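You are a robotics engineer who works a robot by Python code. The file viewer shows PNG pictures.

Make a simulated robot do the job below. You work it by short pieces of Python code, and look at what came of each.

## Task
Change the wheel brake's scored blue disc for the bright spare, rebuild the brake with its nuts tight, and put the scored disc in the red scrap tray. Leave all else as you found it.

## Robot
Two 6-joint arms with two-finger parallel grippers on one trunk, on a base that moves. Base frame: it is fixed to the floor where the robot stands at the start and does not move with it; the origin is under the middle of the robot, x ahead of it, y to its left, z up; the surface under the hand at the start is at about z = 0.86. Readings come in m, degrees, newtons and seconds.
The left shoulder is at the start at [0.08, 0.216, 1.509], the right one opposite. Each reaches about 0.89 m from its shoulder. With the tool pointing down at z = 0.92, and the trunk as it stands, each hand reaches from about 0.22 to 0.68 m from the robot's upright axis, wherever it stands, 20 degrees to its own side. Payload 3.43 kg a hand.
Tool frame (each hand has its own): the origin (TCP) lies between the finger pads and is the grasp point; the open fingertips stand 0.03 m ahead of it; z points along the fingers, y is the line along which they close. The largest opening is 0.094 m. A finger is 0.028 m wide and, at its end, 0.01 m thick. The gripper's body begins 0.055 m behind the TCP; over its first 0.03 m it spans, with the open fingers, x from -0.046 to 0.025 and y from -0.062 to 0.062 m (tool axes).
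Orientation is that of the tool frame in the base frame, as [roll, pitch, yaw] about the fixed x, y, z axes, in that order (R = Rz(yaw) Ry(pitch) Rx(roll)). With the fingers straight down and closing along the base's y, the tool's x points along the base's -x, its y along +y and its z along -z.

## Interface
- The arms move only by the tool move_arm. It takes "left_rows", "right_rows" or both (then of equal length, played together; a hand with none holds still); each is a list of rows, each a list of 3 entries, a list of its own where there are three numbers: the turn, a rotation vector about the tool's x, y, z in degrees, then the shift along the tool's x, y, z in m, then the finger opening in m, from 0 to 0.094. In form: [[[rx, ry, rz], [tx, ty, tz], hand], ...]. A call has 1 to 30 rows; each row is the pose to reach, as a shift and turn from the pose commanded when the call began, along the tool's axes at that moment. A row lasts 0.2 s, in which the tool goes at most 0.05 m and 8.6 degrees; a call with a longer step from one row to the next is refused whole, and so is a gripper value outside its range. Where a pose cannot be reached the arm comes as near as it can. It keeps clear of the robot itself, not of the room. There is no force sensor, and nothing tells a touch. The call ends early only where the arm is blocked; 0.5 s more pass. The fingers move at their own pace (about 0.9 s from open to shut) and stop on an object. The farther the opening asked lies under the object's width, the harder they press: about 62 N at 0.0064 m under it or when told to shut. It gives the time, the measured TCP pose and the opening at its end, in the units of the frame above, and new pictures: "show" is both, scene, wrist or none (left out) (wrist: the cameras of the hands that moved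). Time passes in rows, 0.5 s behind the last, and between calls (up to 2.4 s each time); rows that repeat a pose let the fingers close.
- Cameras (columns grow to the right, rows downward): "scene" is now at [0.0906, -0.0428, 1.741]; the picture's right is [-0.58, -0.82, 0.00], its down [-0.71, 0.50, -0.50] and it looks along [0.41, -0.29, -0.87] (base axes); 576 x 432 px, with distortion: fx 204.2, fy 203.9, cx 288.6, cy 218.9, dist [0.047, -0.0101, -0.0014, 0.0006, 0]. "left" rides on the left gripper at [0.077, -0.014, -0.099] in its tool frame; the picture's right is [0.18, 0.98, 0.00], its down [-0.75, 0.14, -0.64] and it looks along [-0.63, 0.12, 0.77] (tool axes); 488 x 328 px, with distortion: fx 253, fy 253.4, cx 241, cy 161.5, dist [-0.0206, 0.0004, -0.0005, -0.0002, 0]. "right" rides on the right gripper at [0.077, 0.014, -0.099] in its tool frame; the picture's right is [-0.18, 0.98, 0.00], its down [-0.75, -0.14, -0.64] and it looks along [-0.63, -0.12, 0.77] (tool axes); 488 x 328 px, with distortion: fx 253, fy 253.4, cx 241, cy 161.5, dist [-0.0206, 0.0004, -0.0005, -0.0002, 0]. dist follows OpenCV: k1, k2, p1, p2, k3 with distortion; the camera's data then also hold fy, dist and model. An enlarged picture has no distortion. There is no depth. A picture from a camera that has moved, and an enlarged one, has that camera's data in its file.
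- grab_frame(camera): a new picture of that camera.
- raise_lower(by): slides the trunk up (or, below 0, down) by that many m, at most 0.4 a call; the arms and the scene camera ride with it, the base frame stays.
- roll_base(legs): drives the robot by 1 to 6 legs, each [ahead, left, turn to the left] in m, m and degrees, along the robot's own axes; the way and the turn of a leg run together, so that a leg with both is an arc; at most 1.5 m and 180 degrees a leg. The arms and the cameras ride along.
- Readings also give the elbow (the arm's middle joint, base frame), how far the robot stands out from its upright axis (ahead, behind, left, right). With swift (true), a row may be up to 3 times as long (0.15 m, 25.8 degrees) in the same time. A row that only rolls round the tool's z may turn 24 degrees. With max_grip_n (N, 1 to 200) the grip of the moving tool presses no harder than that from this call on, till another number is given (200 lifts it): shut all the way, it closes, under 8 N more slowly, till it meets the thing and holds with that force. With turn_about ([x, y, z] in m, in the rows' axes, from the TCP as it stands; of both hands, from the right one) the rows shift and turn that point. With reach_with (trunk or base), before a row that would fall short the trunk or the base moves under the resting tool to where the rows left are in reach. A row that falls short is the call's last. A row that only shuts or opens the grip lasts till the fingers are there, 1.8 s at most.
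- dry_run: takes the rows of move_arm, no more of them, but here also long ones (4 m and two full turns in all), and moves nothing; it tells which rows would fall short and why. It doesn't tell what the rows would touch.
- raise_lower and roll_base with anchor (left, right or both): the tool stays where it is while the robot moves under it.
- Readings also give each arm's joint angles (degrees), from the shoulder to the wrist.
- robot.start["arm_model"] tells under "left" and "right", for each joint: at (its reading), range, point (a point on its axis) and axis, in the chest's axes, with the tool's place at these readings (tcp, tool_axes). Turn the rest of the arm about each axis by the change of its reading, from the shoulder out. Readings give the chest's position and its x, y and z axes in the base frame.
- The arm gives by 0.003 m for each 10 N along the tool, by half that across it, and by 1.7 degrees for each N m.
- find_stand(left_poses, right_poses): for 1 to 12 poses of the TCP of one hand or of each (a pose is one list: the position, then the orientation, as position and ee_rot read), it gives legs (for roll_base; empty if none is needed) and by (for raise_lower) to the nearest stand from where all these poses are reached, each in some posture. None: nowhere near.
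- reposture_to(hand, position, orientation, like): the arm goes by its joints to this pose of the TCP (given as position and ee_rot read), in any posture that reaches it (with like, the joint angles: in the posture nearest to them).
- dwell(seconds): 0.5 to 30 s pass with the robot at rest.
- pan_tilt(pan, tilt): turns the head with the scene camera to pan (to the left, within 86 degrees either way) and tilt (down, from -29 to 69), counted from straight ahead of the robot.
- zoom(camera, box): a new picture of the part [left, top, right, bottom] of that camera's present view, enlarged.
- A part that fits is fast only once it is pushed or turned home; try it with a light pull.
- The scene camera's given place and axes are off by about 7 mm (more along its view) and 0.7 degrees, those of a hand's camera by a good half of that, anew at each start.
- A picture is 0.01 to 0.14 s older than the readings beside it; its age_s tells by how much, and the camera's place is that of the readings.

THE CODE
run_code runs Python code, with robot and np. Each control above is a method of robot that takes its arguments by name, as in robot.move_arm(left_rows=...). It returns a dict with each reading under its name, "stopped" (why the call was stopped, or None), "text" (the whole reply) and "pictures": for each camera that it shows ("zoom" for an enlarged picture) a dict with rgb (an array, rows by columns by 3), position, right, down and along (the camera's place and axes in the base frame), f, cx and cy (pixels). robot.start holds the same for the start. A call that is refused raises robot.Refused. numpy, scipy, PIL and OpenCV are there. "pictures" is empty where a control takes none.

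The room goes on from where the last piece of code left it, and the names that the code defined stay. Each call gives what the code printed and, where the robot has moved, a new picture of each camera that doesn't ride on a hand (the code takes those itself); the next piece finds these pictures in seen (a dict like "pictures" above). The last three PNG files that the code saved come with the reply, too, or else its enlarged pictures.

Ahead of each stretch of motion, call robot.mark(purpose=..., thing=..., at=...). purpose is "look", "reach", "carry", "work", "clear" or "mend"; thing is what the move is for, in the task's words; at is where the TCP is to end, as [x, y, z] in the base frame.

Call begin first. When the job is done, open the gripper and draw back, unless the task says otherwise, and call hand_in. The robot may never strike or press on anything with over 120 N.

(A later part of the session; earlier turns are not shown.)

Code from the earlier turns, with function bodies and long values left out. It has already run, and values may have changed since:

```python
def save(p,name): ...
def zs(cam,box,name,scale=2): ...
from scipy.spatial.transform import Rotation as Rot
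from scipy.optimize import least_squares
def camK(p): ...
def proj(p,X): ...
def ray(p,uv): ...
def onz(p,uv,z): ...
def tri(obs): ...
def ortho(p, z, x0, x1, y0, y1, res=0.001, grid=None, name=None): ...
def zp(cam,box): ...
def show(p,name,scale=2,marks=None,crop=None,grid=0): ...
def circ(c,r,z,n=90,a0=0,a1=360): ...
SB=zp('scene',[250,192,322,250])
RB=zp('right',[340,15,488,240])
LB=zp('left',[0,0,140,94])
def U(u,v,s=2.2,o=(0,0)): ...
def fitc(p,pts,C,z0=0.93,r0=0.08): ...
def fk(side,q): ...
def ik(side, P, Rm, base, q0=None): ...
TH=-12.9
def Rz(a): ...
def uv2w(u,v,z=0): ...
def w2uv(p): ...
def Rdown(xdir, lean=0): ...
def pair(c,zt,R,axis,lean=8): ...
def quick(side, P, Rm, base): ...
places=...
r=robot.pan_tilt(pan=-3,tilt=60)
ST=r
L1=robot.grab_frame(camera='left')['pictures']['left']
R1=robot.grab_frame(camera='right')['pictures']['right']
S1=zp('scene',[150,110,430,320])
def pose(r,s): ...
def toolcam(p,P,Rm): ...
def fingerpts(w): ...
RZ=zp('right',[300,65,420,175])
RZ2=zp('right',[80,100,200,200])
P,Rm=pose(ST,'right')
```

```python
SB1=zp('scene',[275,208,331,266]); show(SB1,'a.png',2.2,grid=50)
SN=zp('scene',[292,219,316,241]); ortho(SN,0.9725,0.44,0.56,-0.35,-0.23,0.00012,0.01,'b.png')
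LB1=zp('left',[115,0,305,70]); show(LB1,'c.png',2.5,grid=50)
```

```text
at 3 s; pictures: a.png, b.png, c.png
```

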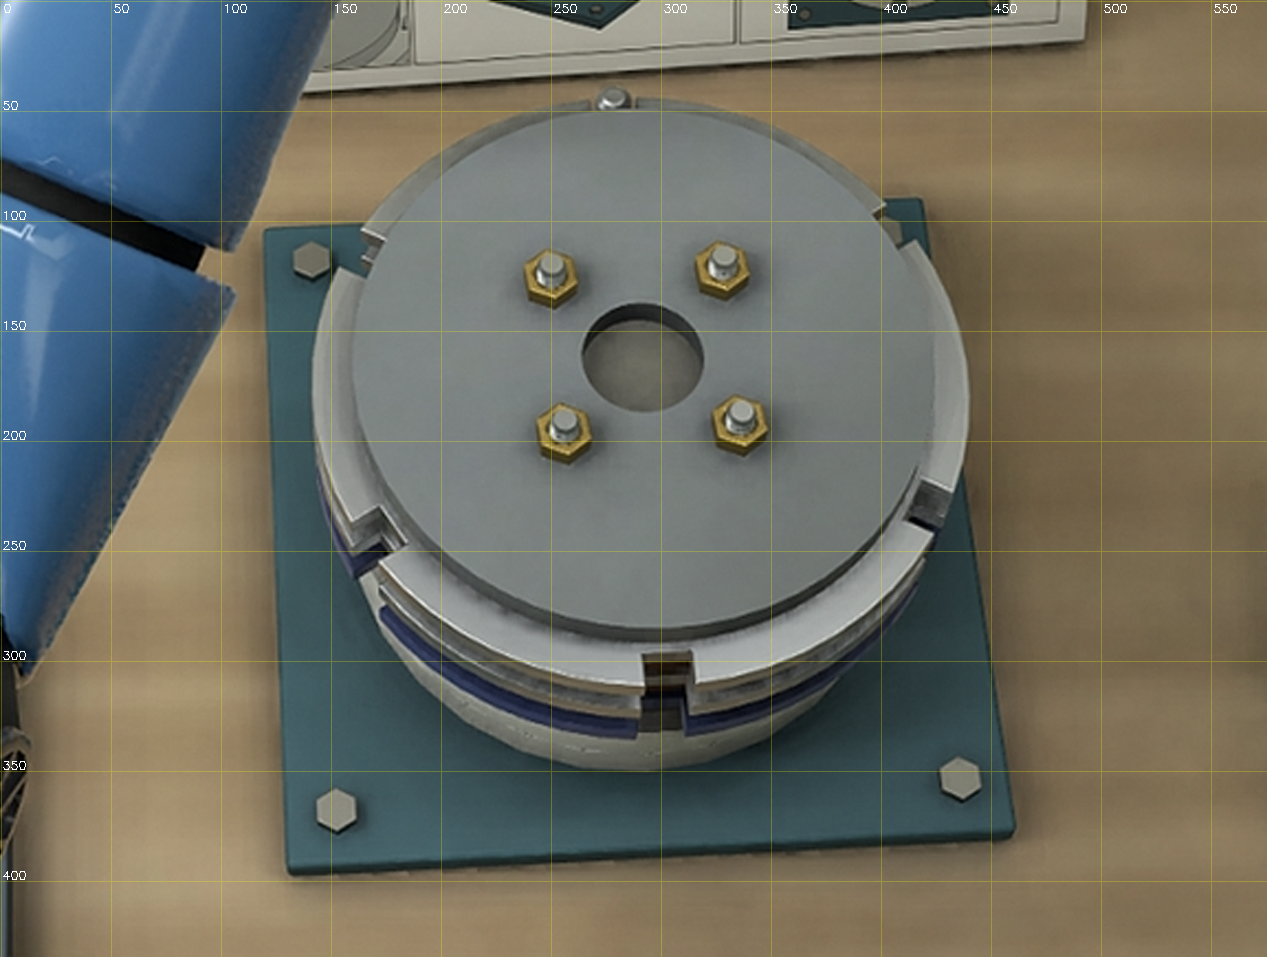

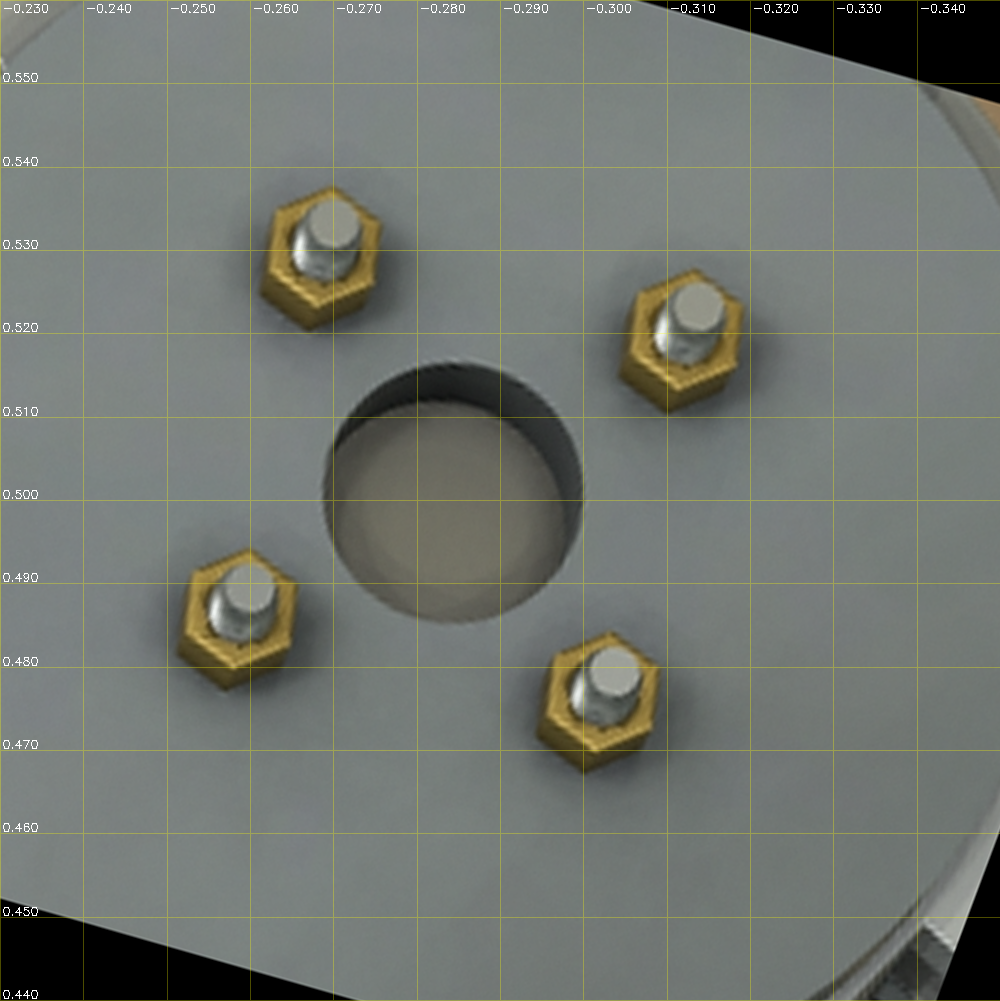

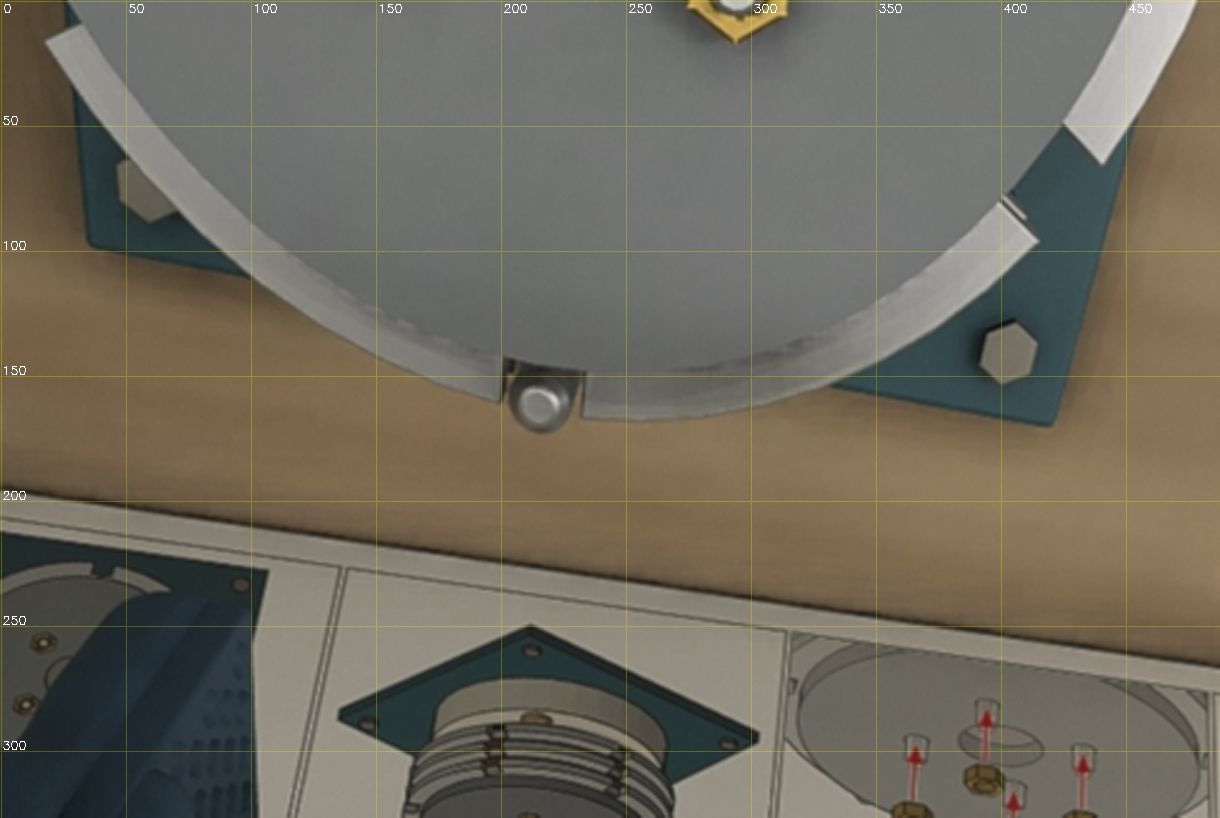

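```python
from scipy.spatial.transform import Slerp
from scipy.interpolate import PchipInterpolator
CMD={s:[*pose(ST,s),0.094] for s in ('left','right')}
LAST=[ST]; LOG=[]
def to_rows(s,seq):
    P0,R0,_=CMD[s]; rows=[]
    for P,Rm,g in seq:
        rows.append([np.degrees(Rot.from_matrix(R0.T@Rm).as_rotvec()).tolist(),(R0.T@(np.array(P)-P0)).tolist(),float(np.clip(g,0,0.094))])
    return rows
def send(left=None,right=None,dry=False,quiet=False,**kw):
    seqs={s:list(q) for s,q in (('left',left),('right',right)) if q}
    n=max(len(q) for q in seqs.values())
    for q in seqs.values(): q+= [q[-1]]*(n-len(q))
    if dry:
        st=max(1,int(np.ceil(n/29)))
        r=robot.dry_run(**{s+'_rows':to_rows(s,q[::st][:-1]+[q[-1]]) for s,q in seqs.items()}); print(r['text']); return r
    nch=int(np.ceil(n/30)); k=int(np.ceil(n/nch))
    for i in range(0,n,k):
        r=robot.move_arm(**{s+'_rows':to_rows(s,q[i:i+k]) for s,q in seqs.items()},**kw)
        for s,q in seqs.items(): CMD[s]=list(q[i:i+k][-1])
        LAST[0]=r; LOG.append({k_:v for k_,v in r.items() if k_!='pictures'})
        if r['stopped']:
            print('STOPPED',r['stopped']); print(r['text']); raise RuntimeError('stopped')
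    if not quiet: rep(r,seqs.keys())
    return r
def azim(Rm): return np.degrees(np.arctan2(Rm[1,0],Rm[0,0]))%360
def rep(r,sides=('left','right')):
    for s in sides:
        P,Rm=pose(r,s); e=(P-CMD[s][0])*1000; er=np.degrees(Rot.from_matrix(Rm@CMD[s][1].T).as_rotvec())
        print('t%.1f'%r['time_s'],s,P,'az %.1f'%azim(Rm),'err mm',np.round(e,1),'deg',np.round(er,2),'grip',r[s+'_grip_width'],'q',r[s+'_joint angles'],'chest',r['chest position'][2])
def curve(start,wps,n=400):
    # smooth curve through the waypoints; returns dense samples
    W=[start]+[list(w) for w in wps]
    d=[max(np.linalg.norm(np.array(b[0])-a[0]),np.degrees(Rot.from_matrix(a[1].T@b[1]).magnitude())*0.002,1e-4) for a,b in zip(W,W[1:])]
    t=np.r_[0,np.cumsum(d)]; tt=np.linspace(0,t[-1],n)
    Ps=PchipInterpolator(t,np.array([w[0] for w in W]))(tt)
    Rs=Slerp(t,Rot.from_matrix([w[1] for w in W]))(tt); gs=np.interp(tt,t,[w[2] for w in W])
    return Ps,Rs,gs
def timed(curves,v=0.04,w=7.5,acc=0.4,vend=None,nmin=1):
    n=len(curves[0][0]); cost=np.zeros(n-1)
    for Ps,Rs,gs in curves:
        cost=np.maximum(cost,np.maximum(np.linalg.norm(np.diff(Ps,axis=0),axis=1)/v,np.degrees((Rs[:-1].inv()*Rs[1:]).magnitude())/w))
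    cost=np.maximum(cost,1e-7); s=np.r_[0,np.cumsum(cost)]; S=s[-1]
    sp=np.minimum(1,np.sqrt(2*acc*np.maximum(np.minimum((s[:-1]+s[1:])/2,S-(s[:-1]+s[1:])/2),1e-9)))
    T=np.r_[0,np.cumsum(cost/sp)]; N=max(nmin,int(np.ceil(T[-1]-1e-6)))
    idx=np.interp(np.linspace(0,T[-1],N+1)[1:],T,np.arange(n)); out=[]
    for Ps,Rs,gs in curves:
        sl=Slerp(np.arange(n),Rs)(idx).as_matrix()
        out.append([(np.array([np.interp(i,np.arange(n),Ps[:,k]) for k in range(3)]),sl[j],float(np.interp(i,np.arange(n),gs))) for j,i in enumerate(idx)])
    return out
def path(s,wps,start=None,**kw): return timed([curve(start or CMD[s],wps)],**kw)[0]
BC=np.array([0.4925,-0.281])
def stud(k,c=None): 
    c=BC if c is None else c; a=np.radians(TH+{'NR':-135,'FL':45,'FR':-45,'NL':135}[k]); return np.array([c[0]+0.0318*np.cos(a),c[1]+0.0318*np.sin(a)])
bu=w2uv([*BC,0]); print(bu)
LW=(uv2w(bu[0]-0.01,bu[1]+0.225,1.035),Rdown(TH+90,35),0.094)
lp=path('left',[LW])
n1=stud('NR')
rp=path('right',[(np.array([0.39,-0.47,1.045]),Rdown(112),0.06),(np.array([*n1,1.05]),Rdown(52),0.03)])
print(len(lp),len(rp)); send(lp,rp,dry=True)
```

```text
[ 0.5428 -0.164   0.    ]
15 18
every row is in reach
at 3 s; pictures: scene
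```

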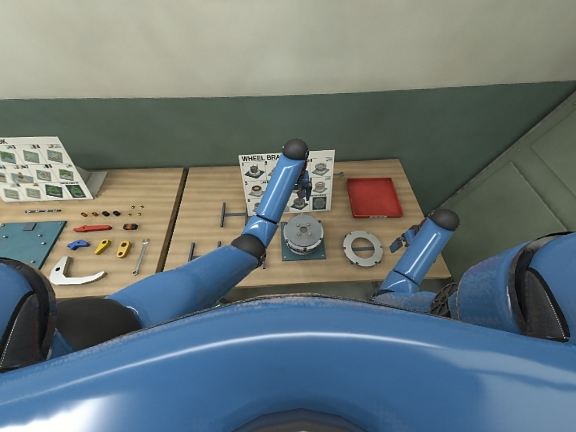

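```python
robot.mark(purpose='reach',thing='first nut',at=[*n1,1.05])
r=send(lp,rp)
def snap(s):
    r=robot.grab_frame(camera=s); return r['pictures'][s]
R2=snap('right'); L2=snap('left'); show(R2,'a.png',2); show(L2,'b.png',2)
print(robot.grab_frame(camera='left').keys())
```

```text
t7.2 left [ 0.5336 -0.0598  1.0356] az 77.2 err mm [ 0.6 -0.4  0.6] deg [-0.1   0.02  0.1 ] grip 0.094 q [5.9, 6.6, 0.0, 99.0, 36.5, -106.1, -85.5] chest 1.5072
t7.2 right [ 0.4669 -0.2969  1.0489] az 52.0 err mm [ 1.3  1.  -1.1] deg [-0.39  0.31 -0.  ] grip 0.03 q [-16.0, 8.8, 0.0, 105.8, -0.3, -114.9, 131.0] chest 1.5072
dict_keys(['stopped', 'text', 'taken', 'pictures'])
at 7 s; pictures: scene, a.png, b.png
```

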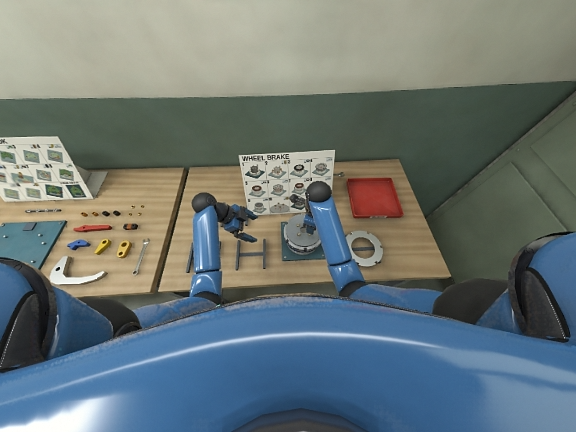

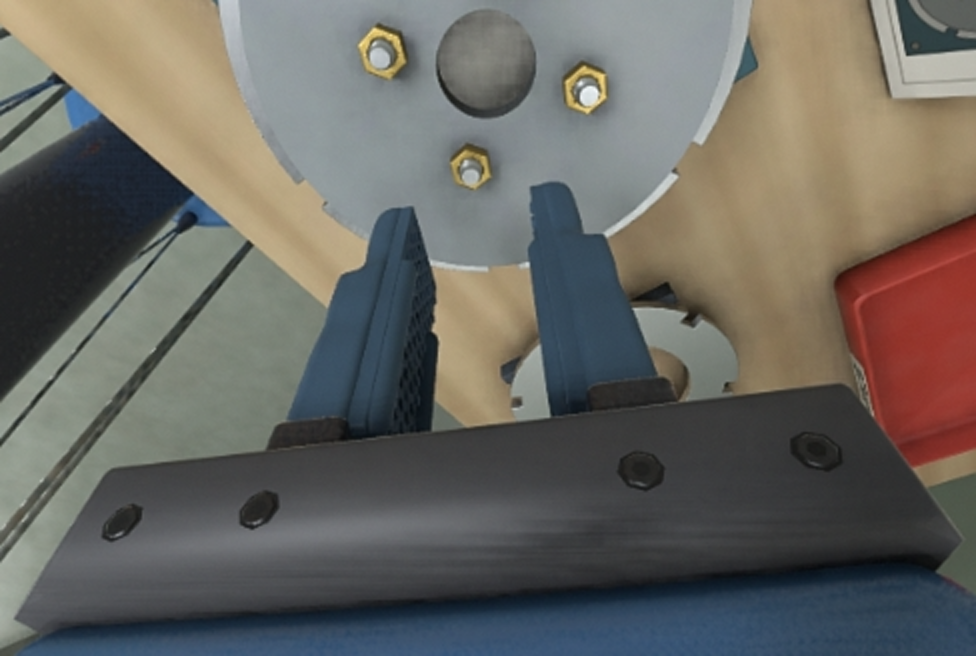

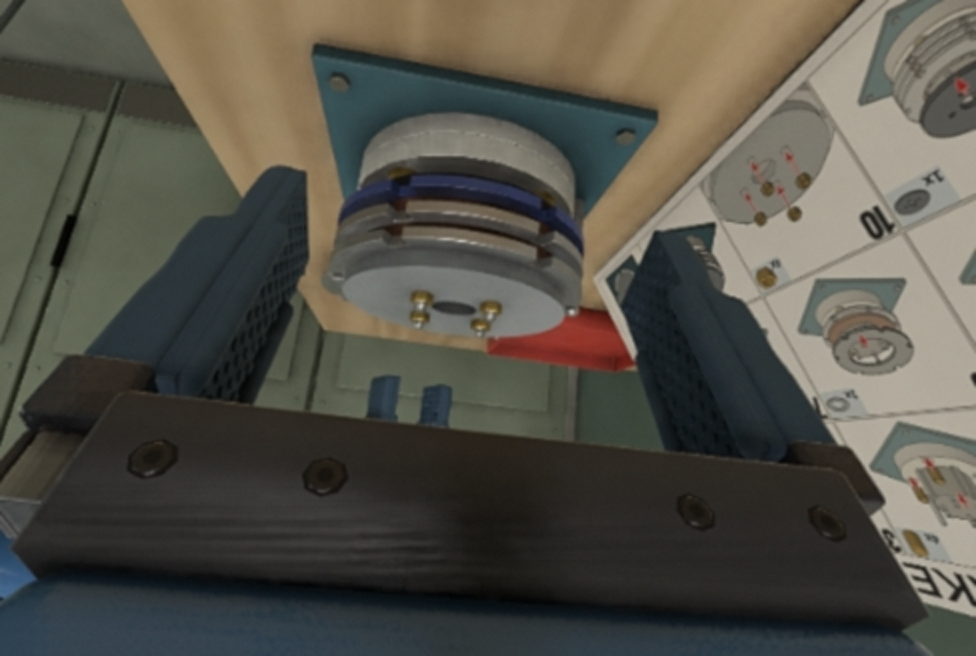

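```python
R2z=zp('right',[165,0,325,112]); show(R2z,'a.png',2.5,grid=50)
L2z=zp('left',[150,15,340,175]); show(L2z,'b.png',2.5,grid=50)
L2n=zp('left',[175,135,270,220]); show(L2n,'c.png',2.5,grid=50)
```

```text
at 7 s; pictures: a.png, b.png, c.png
```

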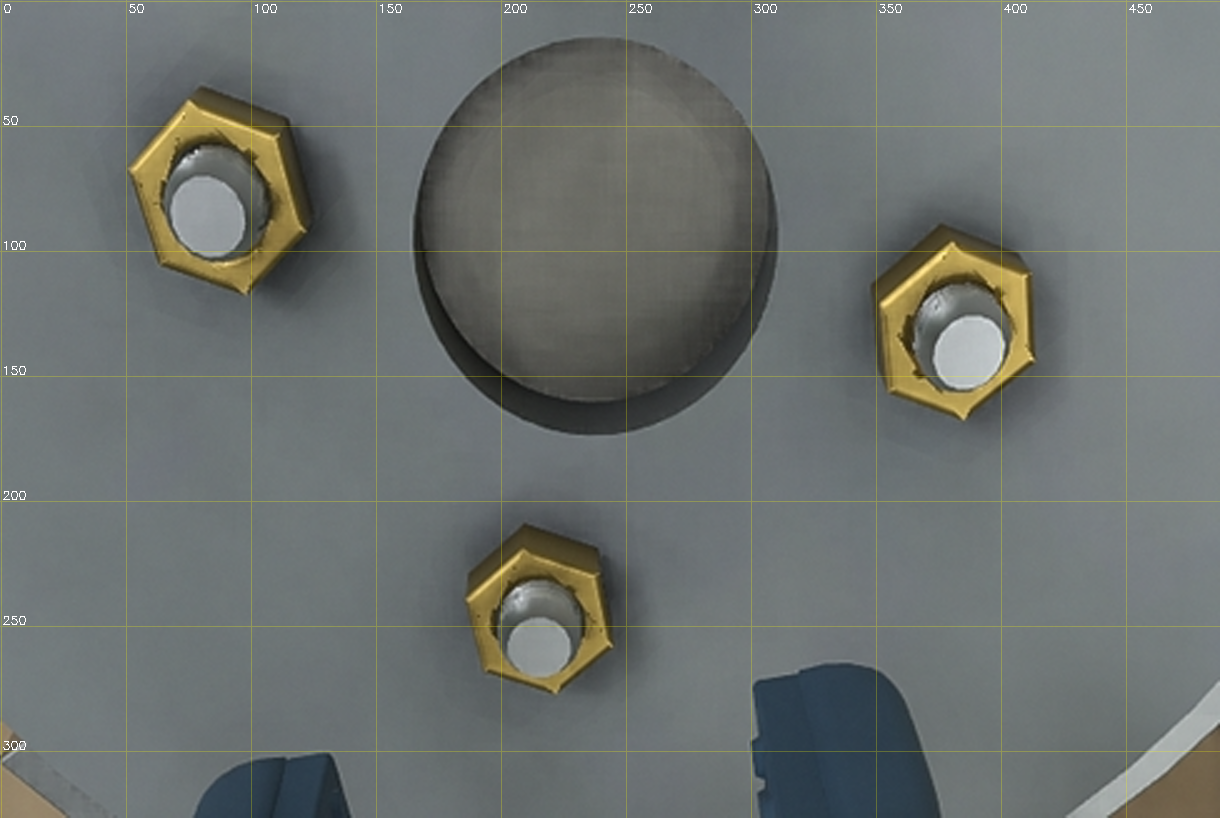

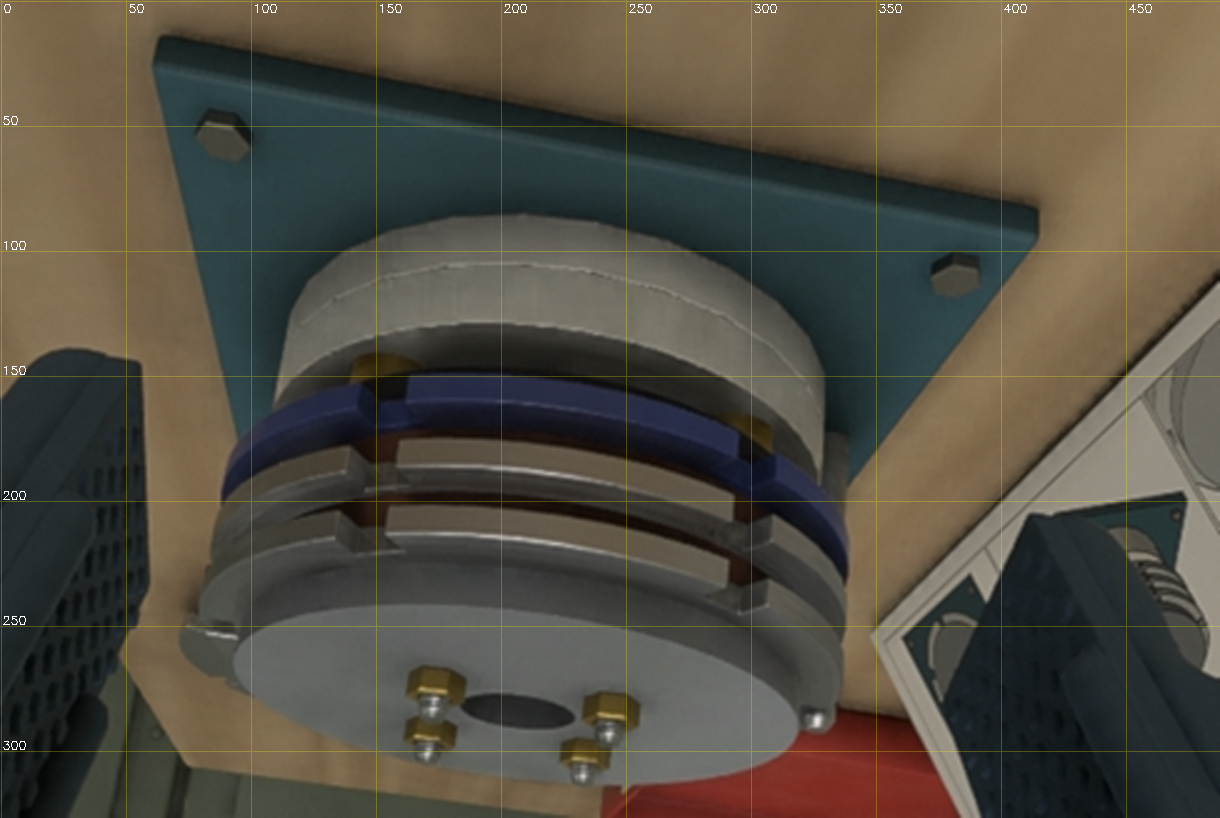

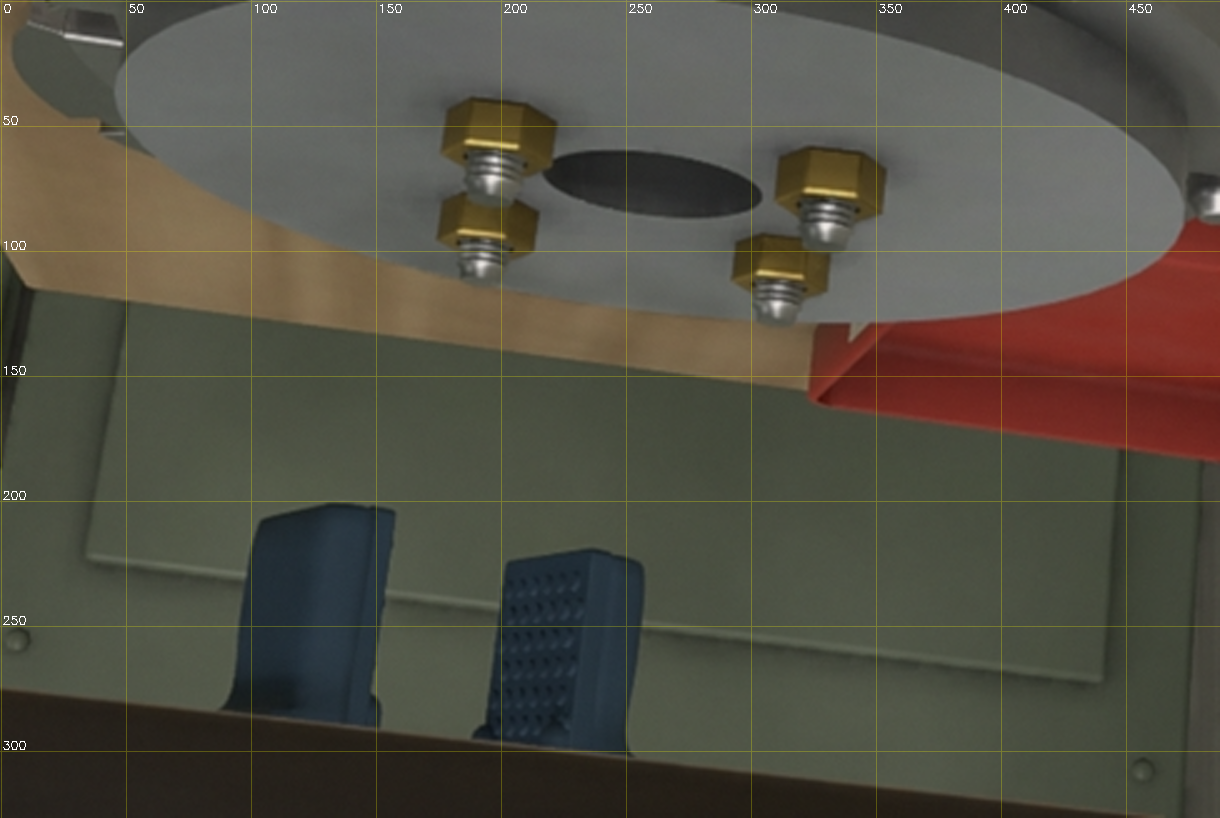

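```python
PAR={}  # name: [value, prior mean, prior sigma]
def par(n,v,s): PAR[n]=[v,v,s]
for c,(sp,sr) in {'left':(0.003,0.35),'right':(0.003,0.35),'scene':(0.007,0.7)}.items():
    for k in 'xyz': par(c+'_t'+k,0,sp); par(c+'_r'+k,0,sr)
for n,v,s in [('bx',0.4925,.02),('by',-0.281,.02),('bh',-12.9,2),('bolt',0.084,.005),('zbolt',0.871,.02),('rstud',0.032,.002),('zstud',0.977,.02),('rpin',0.082,.005),('zpin',0.962,.02),
              ('ox',0,.002),('oy',0,.002),('oh',0,.2),('fw',0.014,.0005),('fgap',0.001,.002),('ftip',0.03,.0005)]: par(n,v,s)
def V(): return {k:v[0] for k,v in PAR.items()}
def fix(p,cam,v=None,old=False):
    v=v or V(); K,D,R,c=camK(p); q=dict(p)
    dR=Rot.from_rotvec(np.radians([v[cam+'_r'+k] for k in 'xyz'])).as_matrix()
    c=c+R.T@np.array([v[cam+'_t'+k] for k in 'xyz']); R=dR.T@R
    if old:
        Q=Rz(v['oh']); c=Q@c+[v['ox'],v['oy'],0]; R=R@Q.T
    q['position']=c; q['right'],q['down'],q['along']=R; return q
ANG={'NR':-135,'FL':45,'FR':-45,'NL':135}
def bpt(v,a,r,z): a=np.radians(a+v['bh']); return np.array([v['bx']+r*np.cos(a),v['by']+r*np.sin(a),z])
def Bolt(k): return lambda v: bpt(v,ANG[k],v['bolt']*2**.5,v['zbolt'])
def Stud(k): return lambda v: bpt(v,ANG[k],v['rstud'],v['zstud'])
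Pin=lambda v: bpt(v,0,v['rpin'],v['zpin'])
TC={'left':(np.array([0.077,-0.014,-0.099]),),'right':(np.array([0.077,0.014,-0.099]),)}
def Fing(P,Rm,w,sx,sy): return lambda v: P+Rm@np.array([sx*v['fw'],sy*(w/2+v['fgap']),v['ftip']])
OBS=[]
def ob(p,cam,f,uv,sig=1.0,old=False,name=''): OBS.append((p,cam,f,np.array(uv,float),sig,old,name))
for f,uv in [(Bolt('FL'),(198,373)),(Bolt('NL'),(389.5,854)),(Bolt('NR'),(941,647)),(Stud('FL'),(442,279)),(Stud('FR'),(596,226)),(Stud('NR'),(658,355)),(Stud('NL'),(501,411)),(Pin,(445,122))]: ob(SB,'scene',f,U(*uv),1,True,'SB')
for f,uv in [(Bolt('FL'),(311,259)),(Bolt('NL'),(336,808)),(Bolt('NR'),(961,777)),(Stud('FL'),(551,263)),(Stud('FR'),(723,255)),(Stud('NR'),(742,411)),(Stud('NL'),(565,420)),(Pin,(613,97))]: ob(SB1,'scene',f,U(*uv),1,False,'SB1')
for f,uv in [(Bolt('NR'),(784,128)),(Bolt('FR'),(592,565))]: ob(RB,'right',f,U(*uv),1,True,'RB')
ob(LB,'left',Bolt('FL'),U(793,291),1.5,True,'LB')
for f,uv in [(Bolt('FL'),(1008,353)),(Bolt('FR'),(150,188)),(Pin,(538,406))]: ob(LB1,'left',f,U(*uv,2.5),1.5,False,'LB1')
for f,uv in [(Stud('NL'),(207,216)),(Stud('FR'),(968,352)),(Stud('NR'),(539,646))]: ob(R2z,'right',f,U(*uv,2.5),1.5,False,'R2z')
for f,uv in [(Bolt('NL'),(222,141)),(Bolt('FL'),(955,279))]: ob(L2z,'left',f,U(*uv,2.5),1,False,'L2z')
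for f,uv in [(Stud('NL'),(492,199)),(Stud('FL'),(825,245)),(Stud('FR'),(776,321)),(Stud('NR'),(479,279))]: ob(L2n,'left',f,U(*uv,2.5),2,False,'L2n')
P,Rm=pose(r,'right'); print(toolcam(R2z,P,Rm)['position'],toolcam(L2z,*pose(r,'left'))['position'])
for sx,sy in ((1,1),(-1,1),(1,-1),(-1,-1)): print(sx,sy,(proj(L2n,Fing(P,Rm,0.03,sx,sy)(V()))+.5)*2.5,(proj(R2z,Fing(P,Rm,0.03,sx,sy)(V()))+.5)*2.5)
```

```text
[ 0.0766  0.0146 -0.0996] [ 0.0764 -0.015  -0.0983]
1 1 [[615.9303 537.9974]] [[752.9787 704.75  ]]
-1 1 [[527.5562 552.0986]] [[ 794.0782 1004.8788]]
1 -1 [[420.7951 498.3532]] [[345.5595 775.2651]]
-1 -1 [[340.576  515.5454]] [[ 430.4573 1060.511 ]]
at 7 s; pictures: none, as the robot has not moved
```

```python
print(R2['position'],R2z['position'],snap('right')['position'], L2['position'],L2z['position'],L2n['position'])
def mount(s):
    a=10.63*(1 if s=='right' else -1); c,sn=np.cos(np.radians(40)),np.sin(np.radians(40)); Q=Rz(a)
    return Q@np.array([0.0783,0,-0.099]), np.array([Q@[0,1,0],Q@[-c,0,-sn],Q@[-sn,0,c]])
def tcp_of(p,s):
    t,A=mount(s); K,D,R,c=camK(p); Rm=R.T@A; return c-Rm@t,Rm
print(tcp_of(R2z,'right')[0],CMD['right'][0],r['right_position'],tcp_of(L2z,'left')[0],CMD['left'][0],r['left_position'])
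Pq,Rq=tcp_of(R2z,'right')
for (sx,sy),uv in [((1,1),(592,549)),((-1,1),(506,562)),((1,-1),(395,510))]: ob(L2n,'left',Fing(Pq,Rq,0.03,sx,sy),U(*uv,2.5),2,False,'L2nF')
for (sx,sy),uv in [((1,1),(753,682)),((1,-1),(331,754))]: ob(R2z,'right',Fing(Pq,Rq,0.03,sx,sy),U(*uv,2.5),1.5,False,'R2zF')
for p,(sx,sy),uv in [(RZ,(1,1),(358,138)),(RZ,(-1,1),(346,478)),(RZ2,(1,-1),(699,105)),(RZ2,(-1,-1),(843,420))]: ob(p,'right',Fing(*tcp_of(p,'right'),0.0943,sx,sy),U(*uv,2.5),1.5,False,'RZF')
JIT={}
def solve(verbose=True,jit=0.0005):
    names=list(PAR); 
    keys=sorted({(o[1],)+tuple(np.round(o[0]['position'],5)) for o in OBS if not o[6].endswith('F') or o[6]=='L2nF'})
    x0=np.r_[[PAR[n][0] for n in names],np.zeros(3*len(keys))]; sc=np.r_[[PAR[n][2] for n in names],np.full(3*len(keys),jit)]; mu=np.r_[[PAR[n][1] for n in names],np.zeros(3*len(keys))]
    def res(y,det=False):
        x=mu+y*sc; v=dict(zip(names,x)); J={k:x[len(names)+3*i:len(names)+3*i+3] for i,k in enumerate(keys)}; out=[]; cache={}
        for p,cam,f,uv,sig,old,name in OBS:
            own=name.endswith('F') and name!='L2nF'
            if (id(p),own) not in cache:
                q=fix(p,cam,v,old)
                if not own: q['position']=q['position']+J[(cam,)+tuple(np.round(p['position'],5))]
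                cache[(id(p),own)]=q
            e=proj(cache[(id(p),own)],f(v))[0]-uv; out.append(e/sig)
            if det: print(name,np.round(e,1),end='; ')
        return np.r_[np.ravel(out),y]
    s=least_squares(res,(x0-mu)/sc); x=mu+s.x*sc; cov=np.linalg.inv(s.jac.T@s.jac); sd=np.sqrt(np.diag(cov))*sc
    for i,n in enumerate(names): PAR[n][0]=x[i]
    for i,k in enumerate(keys): JIT[k]=x[len(names)+3*i:len(names)+3*i+3]
    if verbose:
        res(s.x,True); print('\ncost',s.cost,len(OBS)); print('; '.join('%s %.4f±%.4f'%(n,x[i],sd[i]) for i,n in enumerate(names))); print([np.round(j*1000,1) for j in JIT.values()])
solve()
```

```text
[ 0.5261 -0.2449  1.1478] [ 0.5261 -0.2449  1.1478] [ 0.5261 -0.2449  1.1478] [0.5453 0.0596 1.0721] [0.5453 0.0596 1.0721] [0.5453 0.0596 1.0721]
[ 0.467  -0.297   1.0492] [ 0.4656 -0.2979  1.05  ] [0.4669, -0.2969, 1.0489] [ 0.5326 -0.0604  1.035 ] [ 0.533  -0.0594  1.035 ] [0.5336, -0.0598, 1.0356]
SB [ 0.1 -0.3]; SB [0.2 0.4]; SB [ 0.4 -0.1]; SB [-0.3 -0.4]; SB [-0.  -0.5]; SB [0.2 0.4]; SB [-0.2  0.2]; SB [-0.   0.1]; SB1 [-0.1 -0.3]; SB1 [0.3 0.9]; SB1 [-0.5  0.1]; SB1 [-0. -0.]; SB1 [ 0.3 -0.2]; SB1 [-0.1 -0. ]; SB1 [-0.2 -0.1]; SB1 [ 0.1 -0.1]; RB [0.4 0.4]; RB [ 0.3 -0.4]; LB [-0.4  0.1]; LB1 [0.1 0.6]; LB1 [0.4 0.4]; LB1 [-0.2 -0.1]; R2z [0.7 0.4]; R2z [-0.6 -0.1]; R2z [0. 0.]; L2z [ 0.5 -0.1]; L2z [0.1 0.1]; L2n [-1.1 -0.4]; L2n [-0.6 -0.1]; L2n [-0.1 -0.5]; L2n [0.5 0.2]; L2nF [ 0.6 -0.2]; L2nF [-0.3 -0.2]; L2nF [ 0.3 -0. ]; R2zF [-0.5  0.3]; R2zF [-0.6 -0.2]; RZF [0.4 0.4]; RZF [-0.3 -1.5]; RZF [-0.3 -0.3]; RZF [0.7 0.9]; 
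cost 11.90580762016619 40
left_tx 0.0019±0.0014; left_rx -0.0852±0.2402; left_ty -0.0007±0.0016; left_ry 0.1587±0.2255; left_tz 0.0048±0.0010; left_rz 0.2127±0.1294; right_tx -0.0001±0.0006; right_rx -0.0518±0.2392; right_ty 0.0004±0.0007; right_ry 0.3650±0.2238; right_tz 0.0051±0.0008; right_rz -0.2992±0.1336; scene_tx -0.0032±0.0029; scene_rx -0.3680±0.2135; scene_ty 0.0039±0.0034; scene_ry -0.2136±0.1820; scene_tz -0.0160±0.0027; scene_rz -0.2113±0.1638; bx 0.4932±0.0003; by -0.2764±0.0004; bh -12.5820±0.1569; bolt 0.0850±0.0002; zbolt 0.8736±0.0008; rstud 0.0319±0.0002; zstud 0.9809±0.0007; rpin 0.0836±0.0012; zpin 0.9611±0.0023; ox 0.0006±0.0008; oy 0.0002±0.0011; oh 0.0309±0.1154; fw 0.0140±0.0001; fgap 0.0009±0.0002; ftip 0.0298±0.0005
[array([ 0. , -0.1,  0.1]), array([0.2, 0.1, 0. ]), array([ 0.1,  0. , -0.3]), array([0.1, 0.2, 0.1]), array([-0.2, -0.2, -0.1]), array([-0. , -0.1,  0.1]), array([-0.1,  0.2, -0. ])]
at 7 s; pictures: none, as the robot has not moved
```

```python
v=V(); BC=np.array([v['bx'],v['by']]); TH=v['bh']
def fj(p,cam,old=False):
    q=fix(p,cam,None,old); k=(cam,)+tuple(np.round(p['position'],5))
    if k in JIT: q['position']=q['position']+JIT[k]
    return q
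q=fj(L2z,'left'); qs=fj(SB1,'scene')
def fit2(views,z0=0.95,r0=0.08,C=None):
    C=BC if C is None else C
    f=lambda x: np.concatenate([np.linalg.norm(onz(p,pts,x[0])[:,:2]-C[:2],axis=1)-x[1] for p,pts in views])
    s=least_squares(f,[z0,r0]); return s.x,np.round(s.fun*1000,1)
U25=lambda L:[U(*a,2.5) for a in L]; U22=lambda L:[U(*a) for a in L]
print('plate top',fit2([(q,U25([(234,660),(300,615),(420,603),(600,625),(760,680),(799,728),(700,780)])),(qs,U22([(353,365),(450,574),(650,628),(850,548),(935,350),(640,109)]))]))
print('steel3 top',fit2([(q,U25([(390,535),(500,533),(620,552),(725,586),(770,608),(335,538),(230,580)])),(qs,U22([(313,390),(380,562),(520,661),(640,684),(700,682),(850,623),(969,400)]))]))
def zcyl(p,uv,R,C=None):
    C=BC if C is None else C
    c,d=ray(p,uv); d=d[0]; o=c[:2]-C[:2]; a=d[:2]@d[:2]; b=2*o@d[:2]; cc=o@o-R*R; t=(-b-np.sqrt(b*b-4*a*cc))/(2*a); return (c+d*t)[2]
for nm,y,R in [('blue bot',373,.085),('blue top',399,.085),('s2 bot',438,.085),('s2 top',465,.085),('s3 bot',505,.085),('s3 top',533,.085),('plate top',607,.075),('plate bot',567,.075),('br top',430,.075)]: print(nm,round(zcyl(q,U(500,y,2.5),R),4))
qn=fj(L2n,'left'); 
print('nut FL bot/top',zcyl(qn,U(830,147,2.5),0.0065,Stud('FL')(v)),zcyl(qn,U(826,195,2.5),0.0065,Stud('FL')(v)))
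qr=fj(R2z,'right')
for k,vs in {'NR':[(523,549),(599,573),(613,646),(556,693),(485,671),(467,601)],'NL':[(191,100),(280,135),(307,231),(246,293),(161,264),(129,171)],'FR':[(952,242),(1030,274),(1034,360),(964,418),(888,392),(879,306)]}.items():
    X=onz(qr,U25(vs),0.974); c=X.mean(0); d=X-c; print(k,c,Stud(k)(v),np.linalg.norm(d,axis=1).mean()*2*np.cos(np.pi/6),np.round((np.degrees(np.arctan2(d[:,1],d[:,0]))+30)%60-30,1))
show(q,'a.png',2.5,marks=[(circ(BC,0.085,z,120,0,170),(255,0,0)) for z in (0.9175,0.9245,0.934,0.941,0.9505,0.9575)]+[(circ(BC,0.075,0.9675,120),(0,255,0))])
```

```text
plate top (array([0.969 , 0.0757]), array([-0.2,  0.1,  0.7, -0.7, -0.1, -0. ,  0.4, -0.6,  3.2, -0.5, -2.1,  0.4, -0.8]))
steel3 top (array([0.9564, 0.0854]), array([-1.2,  1.4,  1.3, -0. , -0.5, -0.5, -2.7,  0.5,  0.4,  0.2, -0.1,  0.2,  0.2,  0.9]))
blue bot 0.9176
blue top 0.924
s2 bot 0.9334
s2 top 0.9398
s3 bot 0.9492
s3 top 0.9556
plate top 0.9683
plate bot 0.959
br top 0.9259
nut FL bot/top 0.9691805851824118 0.9758885671090906
NR [ 0.4658 -0.294   0.974 ] [ 0.4663 -0.2935  0.9809] 0.012913850278029198 [-6.2 -6.7 -6.5 -7.  -6.6 -5.8]
NL [ 0.4757 -0.2496  0.974 ] [ 0.4761 -0.2495  0.9809] 0.012949058611146112 [-7.9 -7.3 -6.3 -7.2 -7.  -5.3]
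FR [ 0.5102 -0.3039  0.974 ] [ 0.5103 -0.3033  0.9809] 0.012876187519500764 [-6.9 -7.4 -5.7 -6.2 -6.6 -5.6]
at 7 s; pictures: a.png
```

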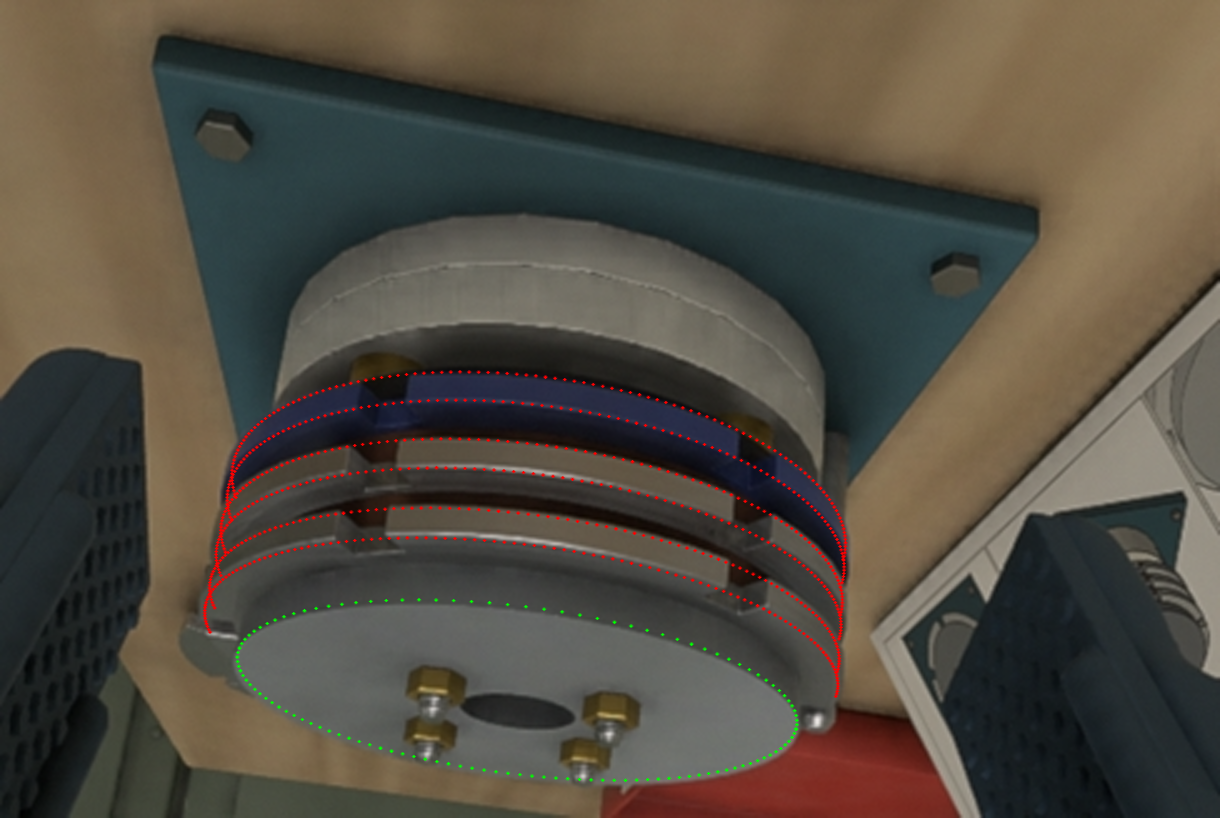

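```python
ZPL=0.969
n1=Stud('NR')(v)[:2]
robot.mark(purpose='reach',thing='first nut',at=[*n1,1.001])
r=send(right=path('right',[(np.array([n1[0]-0.0005,n1[1]-0.0005,1.02]),Rdown(53.5),0.024),(np.array([n1[0]-0.0005,n1[1]-0.0005,1.002]),Rdown(53.5),0.022)],v=0.02),show='wrist')
print(toolcam(r['pictures']['right'],*pose(r,'right'))['position'],mount('right')[0])
def nutview(side='right',k='NR'):
    p=zp(side,[170,60,310,154]); q=fix(p,side); v=V()
    show(q,'a.png',2,marks=[(circ(Stud(k)(v),0.003,v['zstud'],20),(255,0,0))])
    p2=zp('left',[175,125,275,195]); show(p2,'b.png',2.5)
    return p,p2
pa,pb=nutview(); print(tcp_of(pa,'right')[0])
```

```text
t8.6 right [ 0.4662 -0.2936  0.9997] az 53.4 err mm [ 0.4  0.4 -2.3] deg [-0.14 -0.02 -0.1 ] grip 0.0229 q [-16.3, 6.8, 0.0, 99.3, -0.1, -106.1, 130.0] chest 1.5072
[ 0.0774  0.0166 -0.1003] [ 0.077   0.0144 -0.099 ]
[ 0.4682 -0.2944  1.0009]
at 9 s; pictures: scene, a.png, b.png
```

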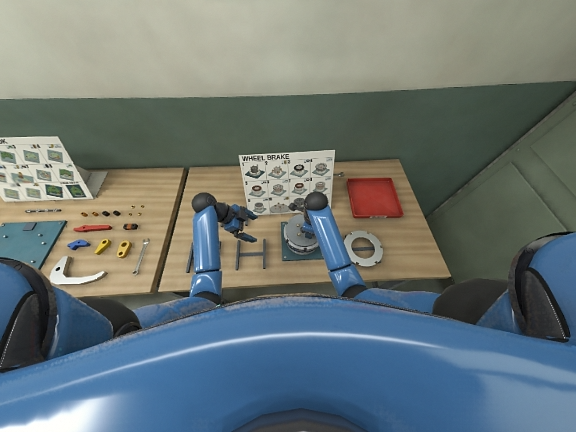

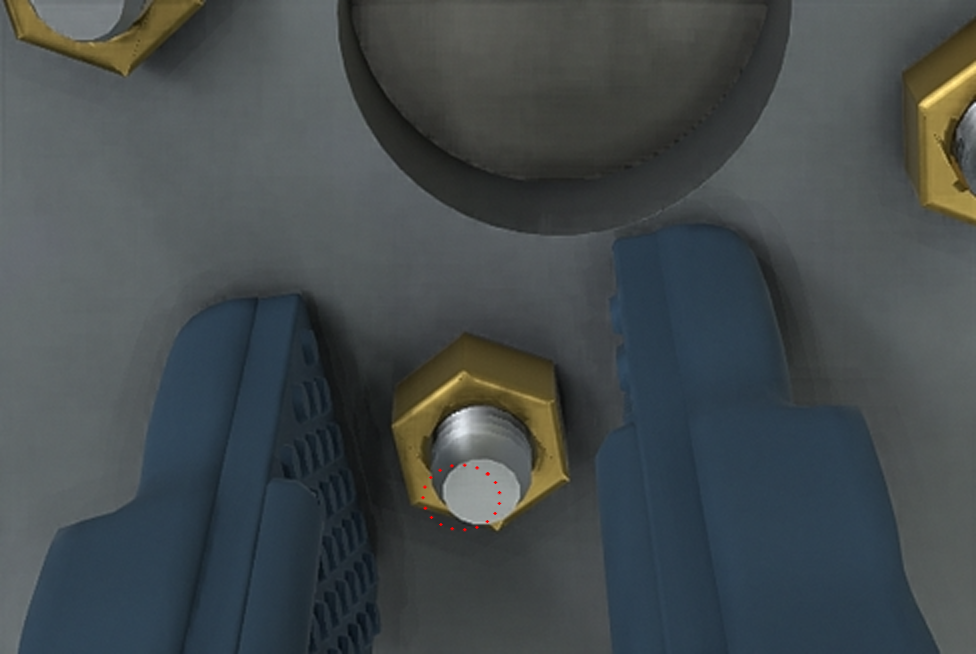

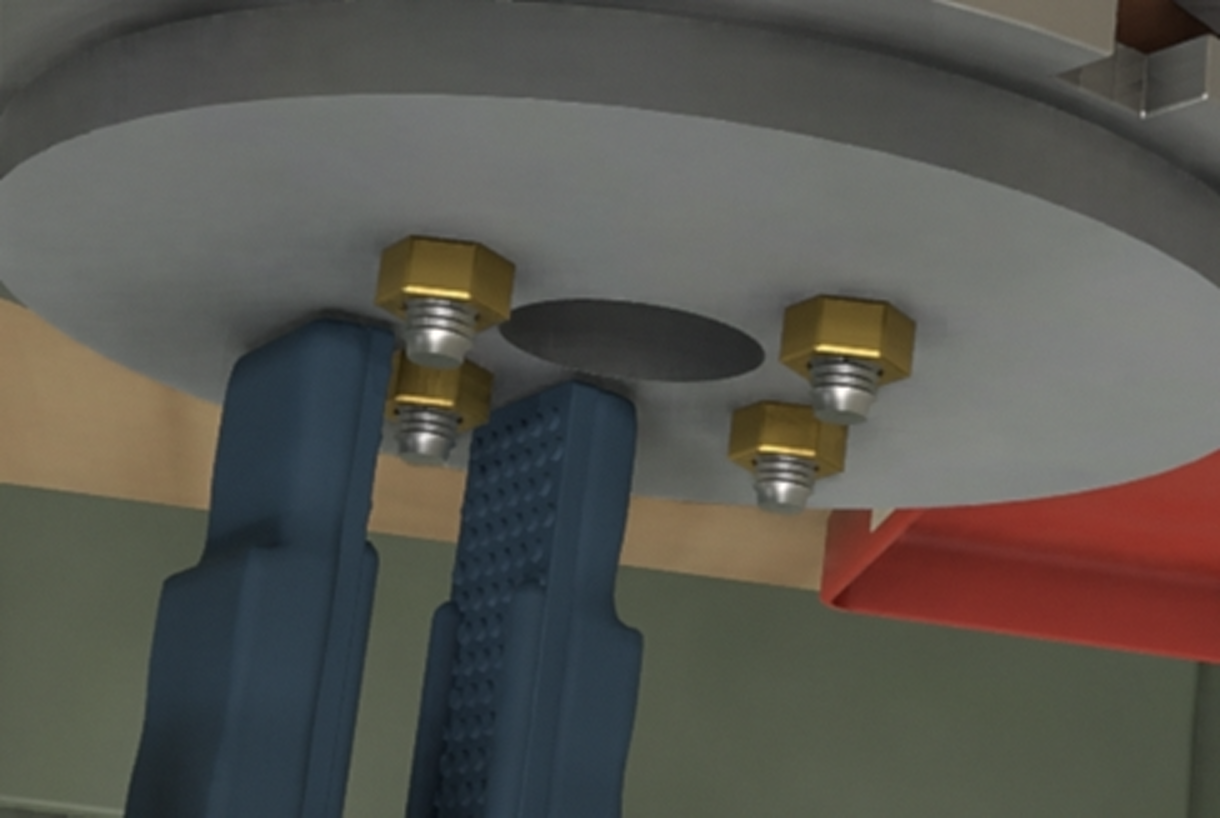

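```python
def camat(p,s,P,Rm):
    # picture p with its camera placed by the calibrated mount on a tool at P,Rm
    t,A=mount(s); q=dict(p); q['position']=P+Rm@t; q['right'],q['down'],q['along']=A@Rm.T
    return fix(q,s)
def locate(s,Rm,P0,own=(),other=(),w=0.02):
    v=V()
    def f(P):
        out=[(P-P0)/0.002*0.5]
        for p,X,uv in own: out.append(proj(camat(p,s,P,Rm),X)[0]-uv)
        for p,(sx,sy),uv in other: out.append(proj(p,Fing(P,Rm,w,sx,sy)(v))[0]-uv)
        return np.concatenate(out)
    r=least_squares(f,P0,x_scale=0.001); return r.x,np.round(r.fun[3:],1)
Rm=pose(r,'right')[1]
print(locate('right',Rm,CMD['right'][0],own=[(pa,Stud('NR')(v),U(481,491,2))],other=[(fj(pb,'left'),(1,1),U(574,381,2.5)),(fj(pb,'left'),(1,-1),U(394,327,2.5))],w=0.0229),Stud('NR')(v),CMD['right'][0])
```

```text
(array([ 0.4665, -0.2938,  1.0005]), array([ 0.2, -0.2,  0.7, -1.1, -0.1,  0.9])) [ 0.4663 -0.2935  0.9809] [ 0.4658 -0.294   1.002 ]
at 9 s; pictures: none, as the robot has not moved
```

```python
CMD['right'][0]=np.array([0.4665,-0.2938,1.0005])
def to_rows(s,seq):
    P0,R0,_=CMD[s]; rows=[]; prev=np.zeros(3)
    for P,Rm,g in seq:
        rv=np.degrees(Rot.from_matrix(R0.T@Rm).as_rotvec()); n=np.linalg.norm(rv)
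        if n>1e-6:
            alt=rv*(n-360)/n
            if np.linalg.norm(alt-prev)<np.linalg.norm(rv-prev): rv=alt
        prev=rv
        rows.append([np.round(rv,4).tolist(),np.round(R0.T@(np.array(P)-P0),6).tolist(),float(np.clip(g,0,0.094))])
    return rows
def gripto(st,g): return [(st[0].copy(),st[1].copy(),g)]
def twist(st,deg,dz=0,rate=22,g=None,acc=0.5,g1=None):
    S=abs(deg)/rate; s=np.linspace(0,S,300); m=(s[:-1]+s[1:])/2
    sp=np.minimum(1,np.sqrt(2*acc*np.minimum(m,S-m))); T=np.r_[0,np.cumsum(np.diff(s)/sp)]; N=int(np.ceil(T[-1]))
    fr=np.interp(np.linspace(0,T[-1],N+1)[1:],T,s/S); g=st[2] if g is None else g
    return [(st[0]+[0,0,dz*f],Rz(deg*f)@st[1],g) for f in fr]
robot.mark(purpose='work',thing='first nut',at=CMD['right'][0].tolist())
seq=gripto(CMD['right'],0.0); seq+=twist(seq[-1],45,0.0001,rate=8)
r=send(right=seq)
pa,pb=nutview()
```

```text
t11.1 right [ 0.4663 -0.2936  1.0013] az 98.3 err mm [-0.2  0.2  0.7] deg [-0.13  0.18 -0.2 ] grip 0.0121 q [-16.4, 6.9, 0.0, 99.3, -0.2, -106.4, 85.2] chest 1.5072
at 11 s; pictures: scene, a.png, b.png
```

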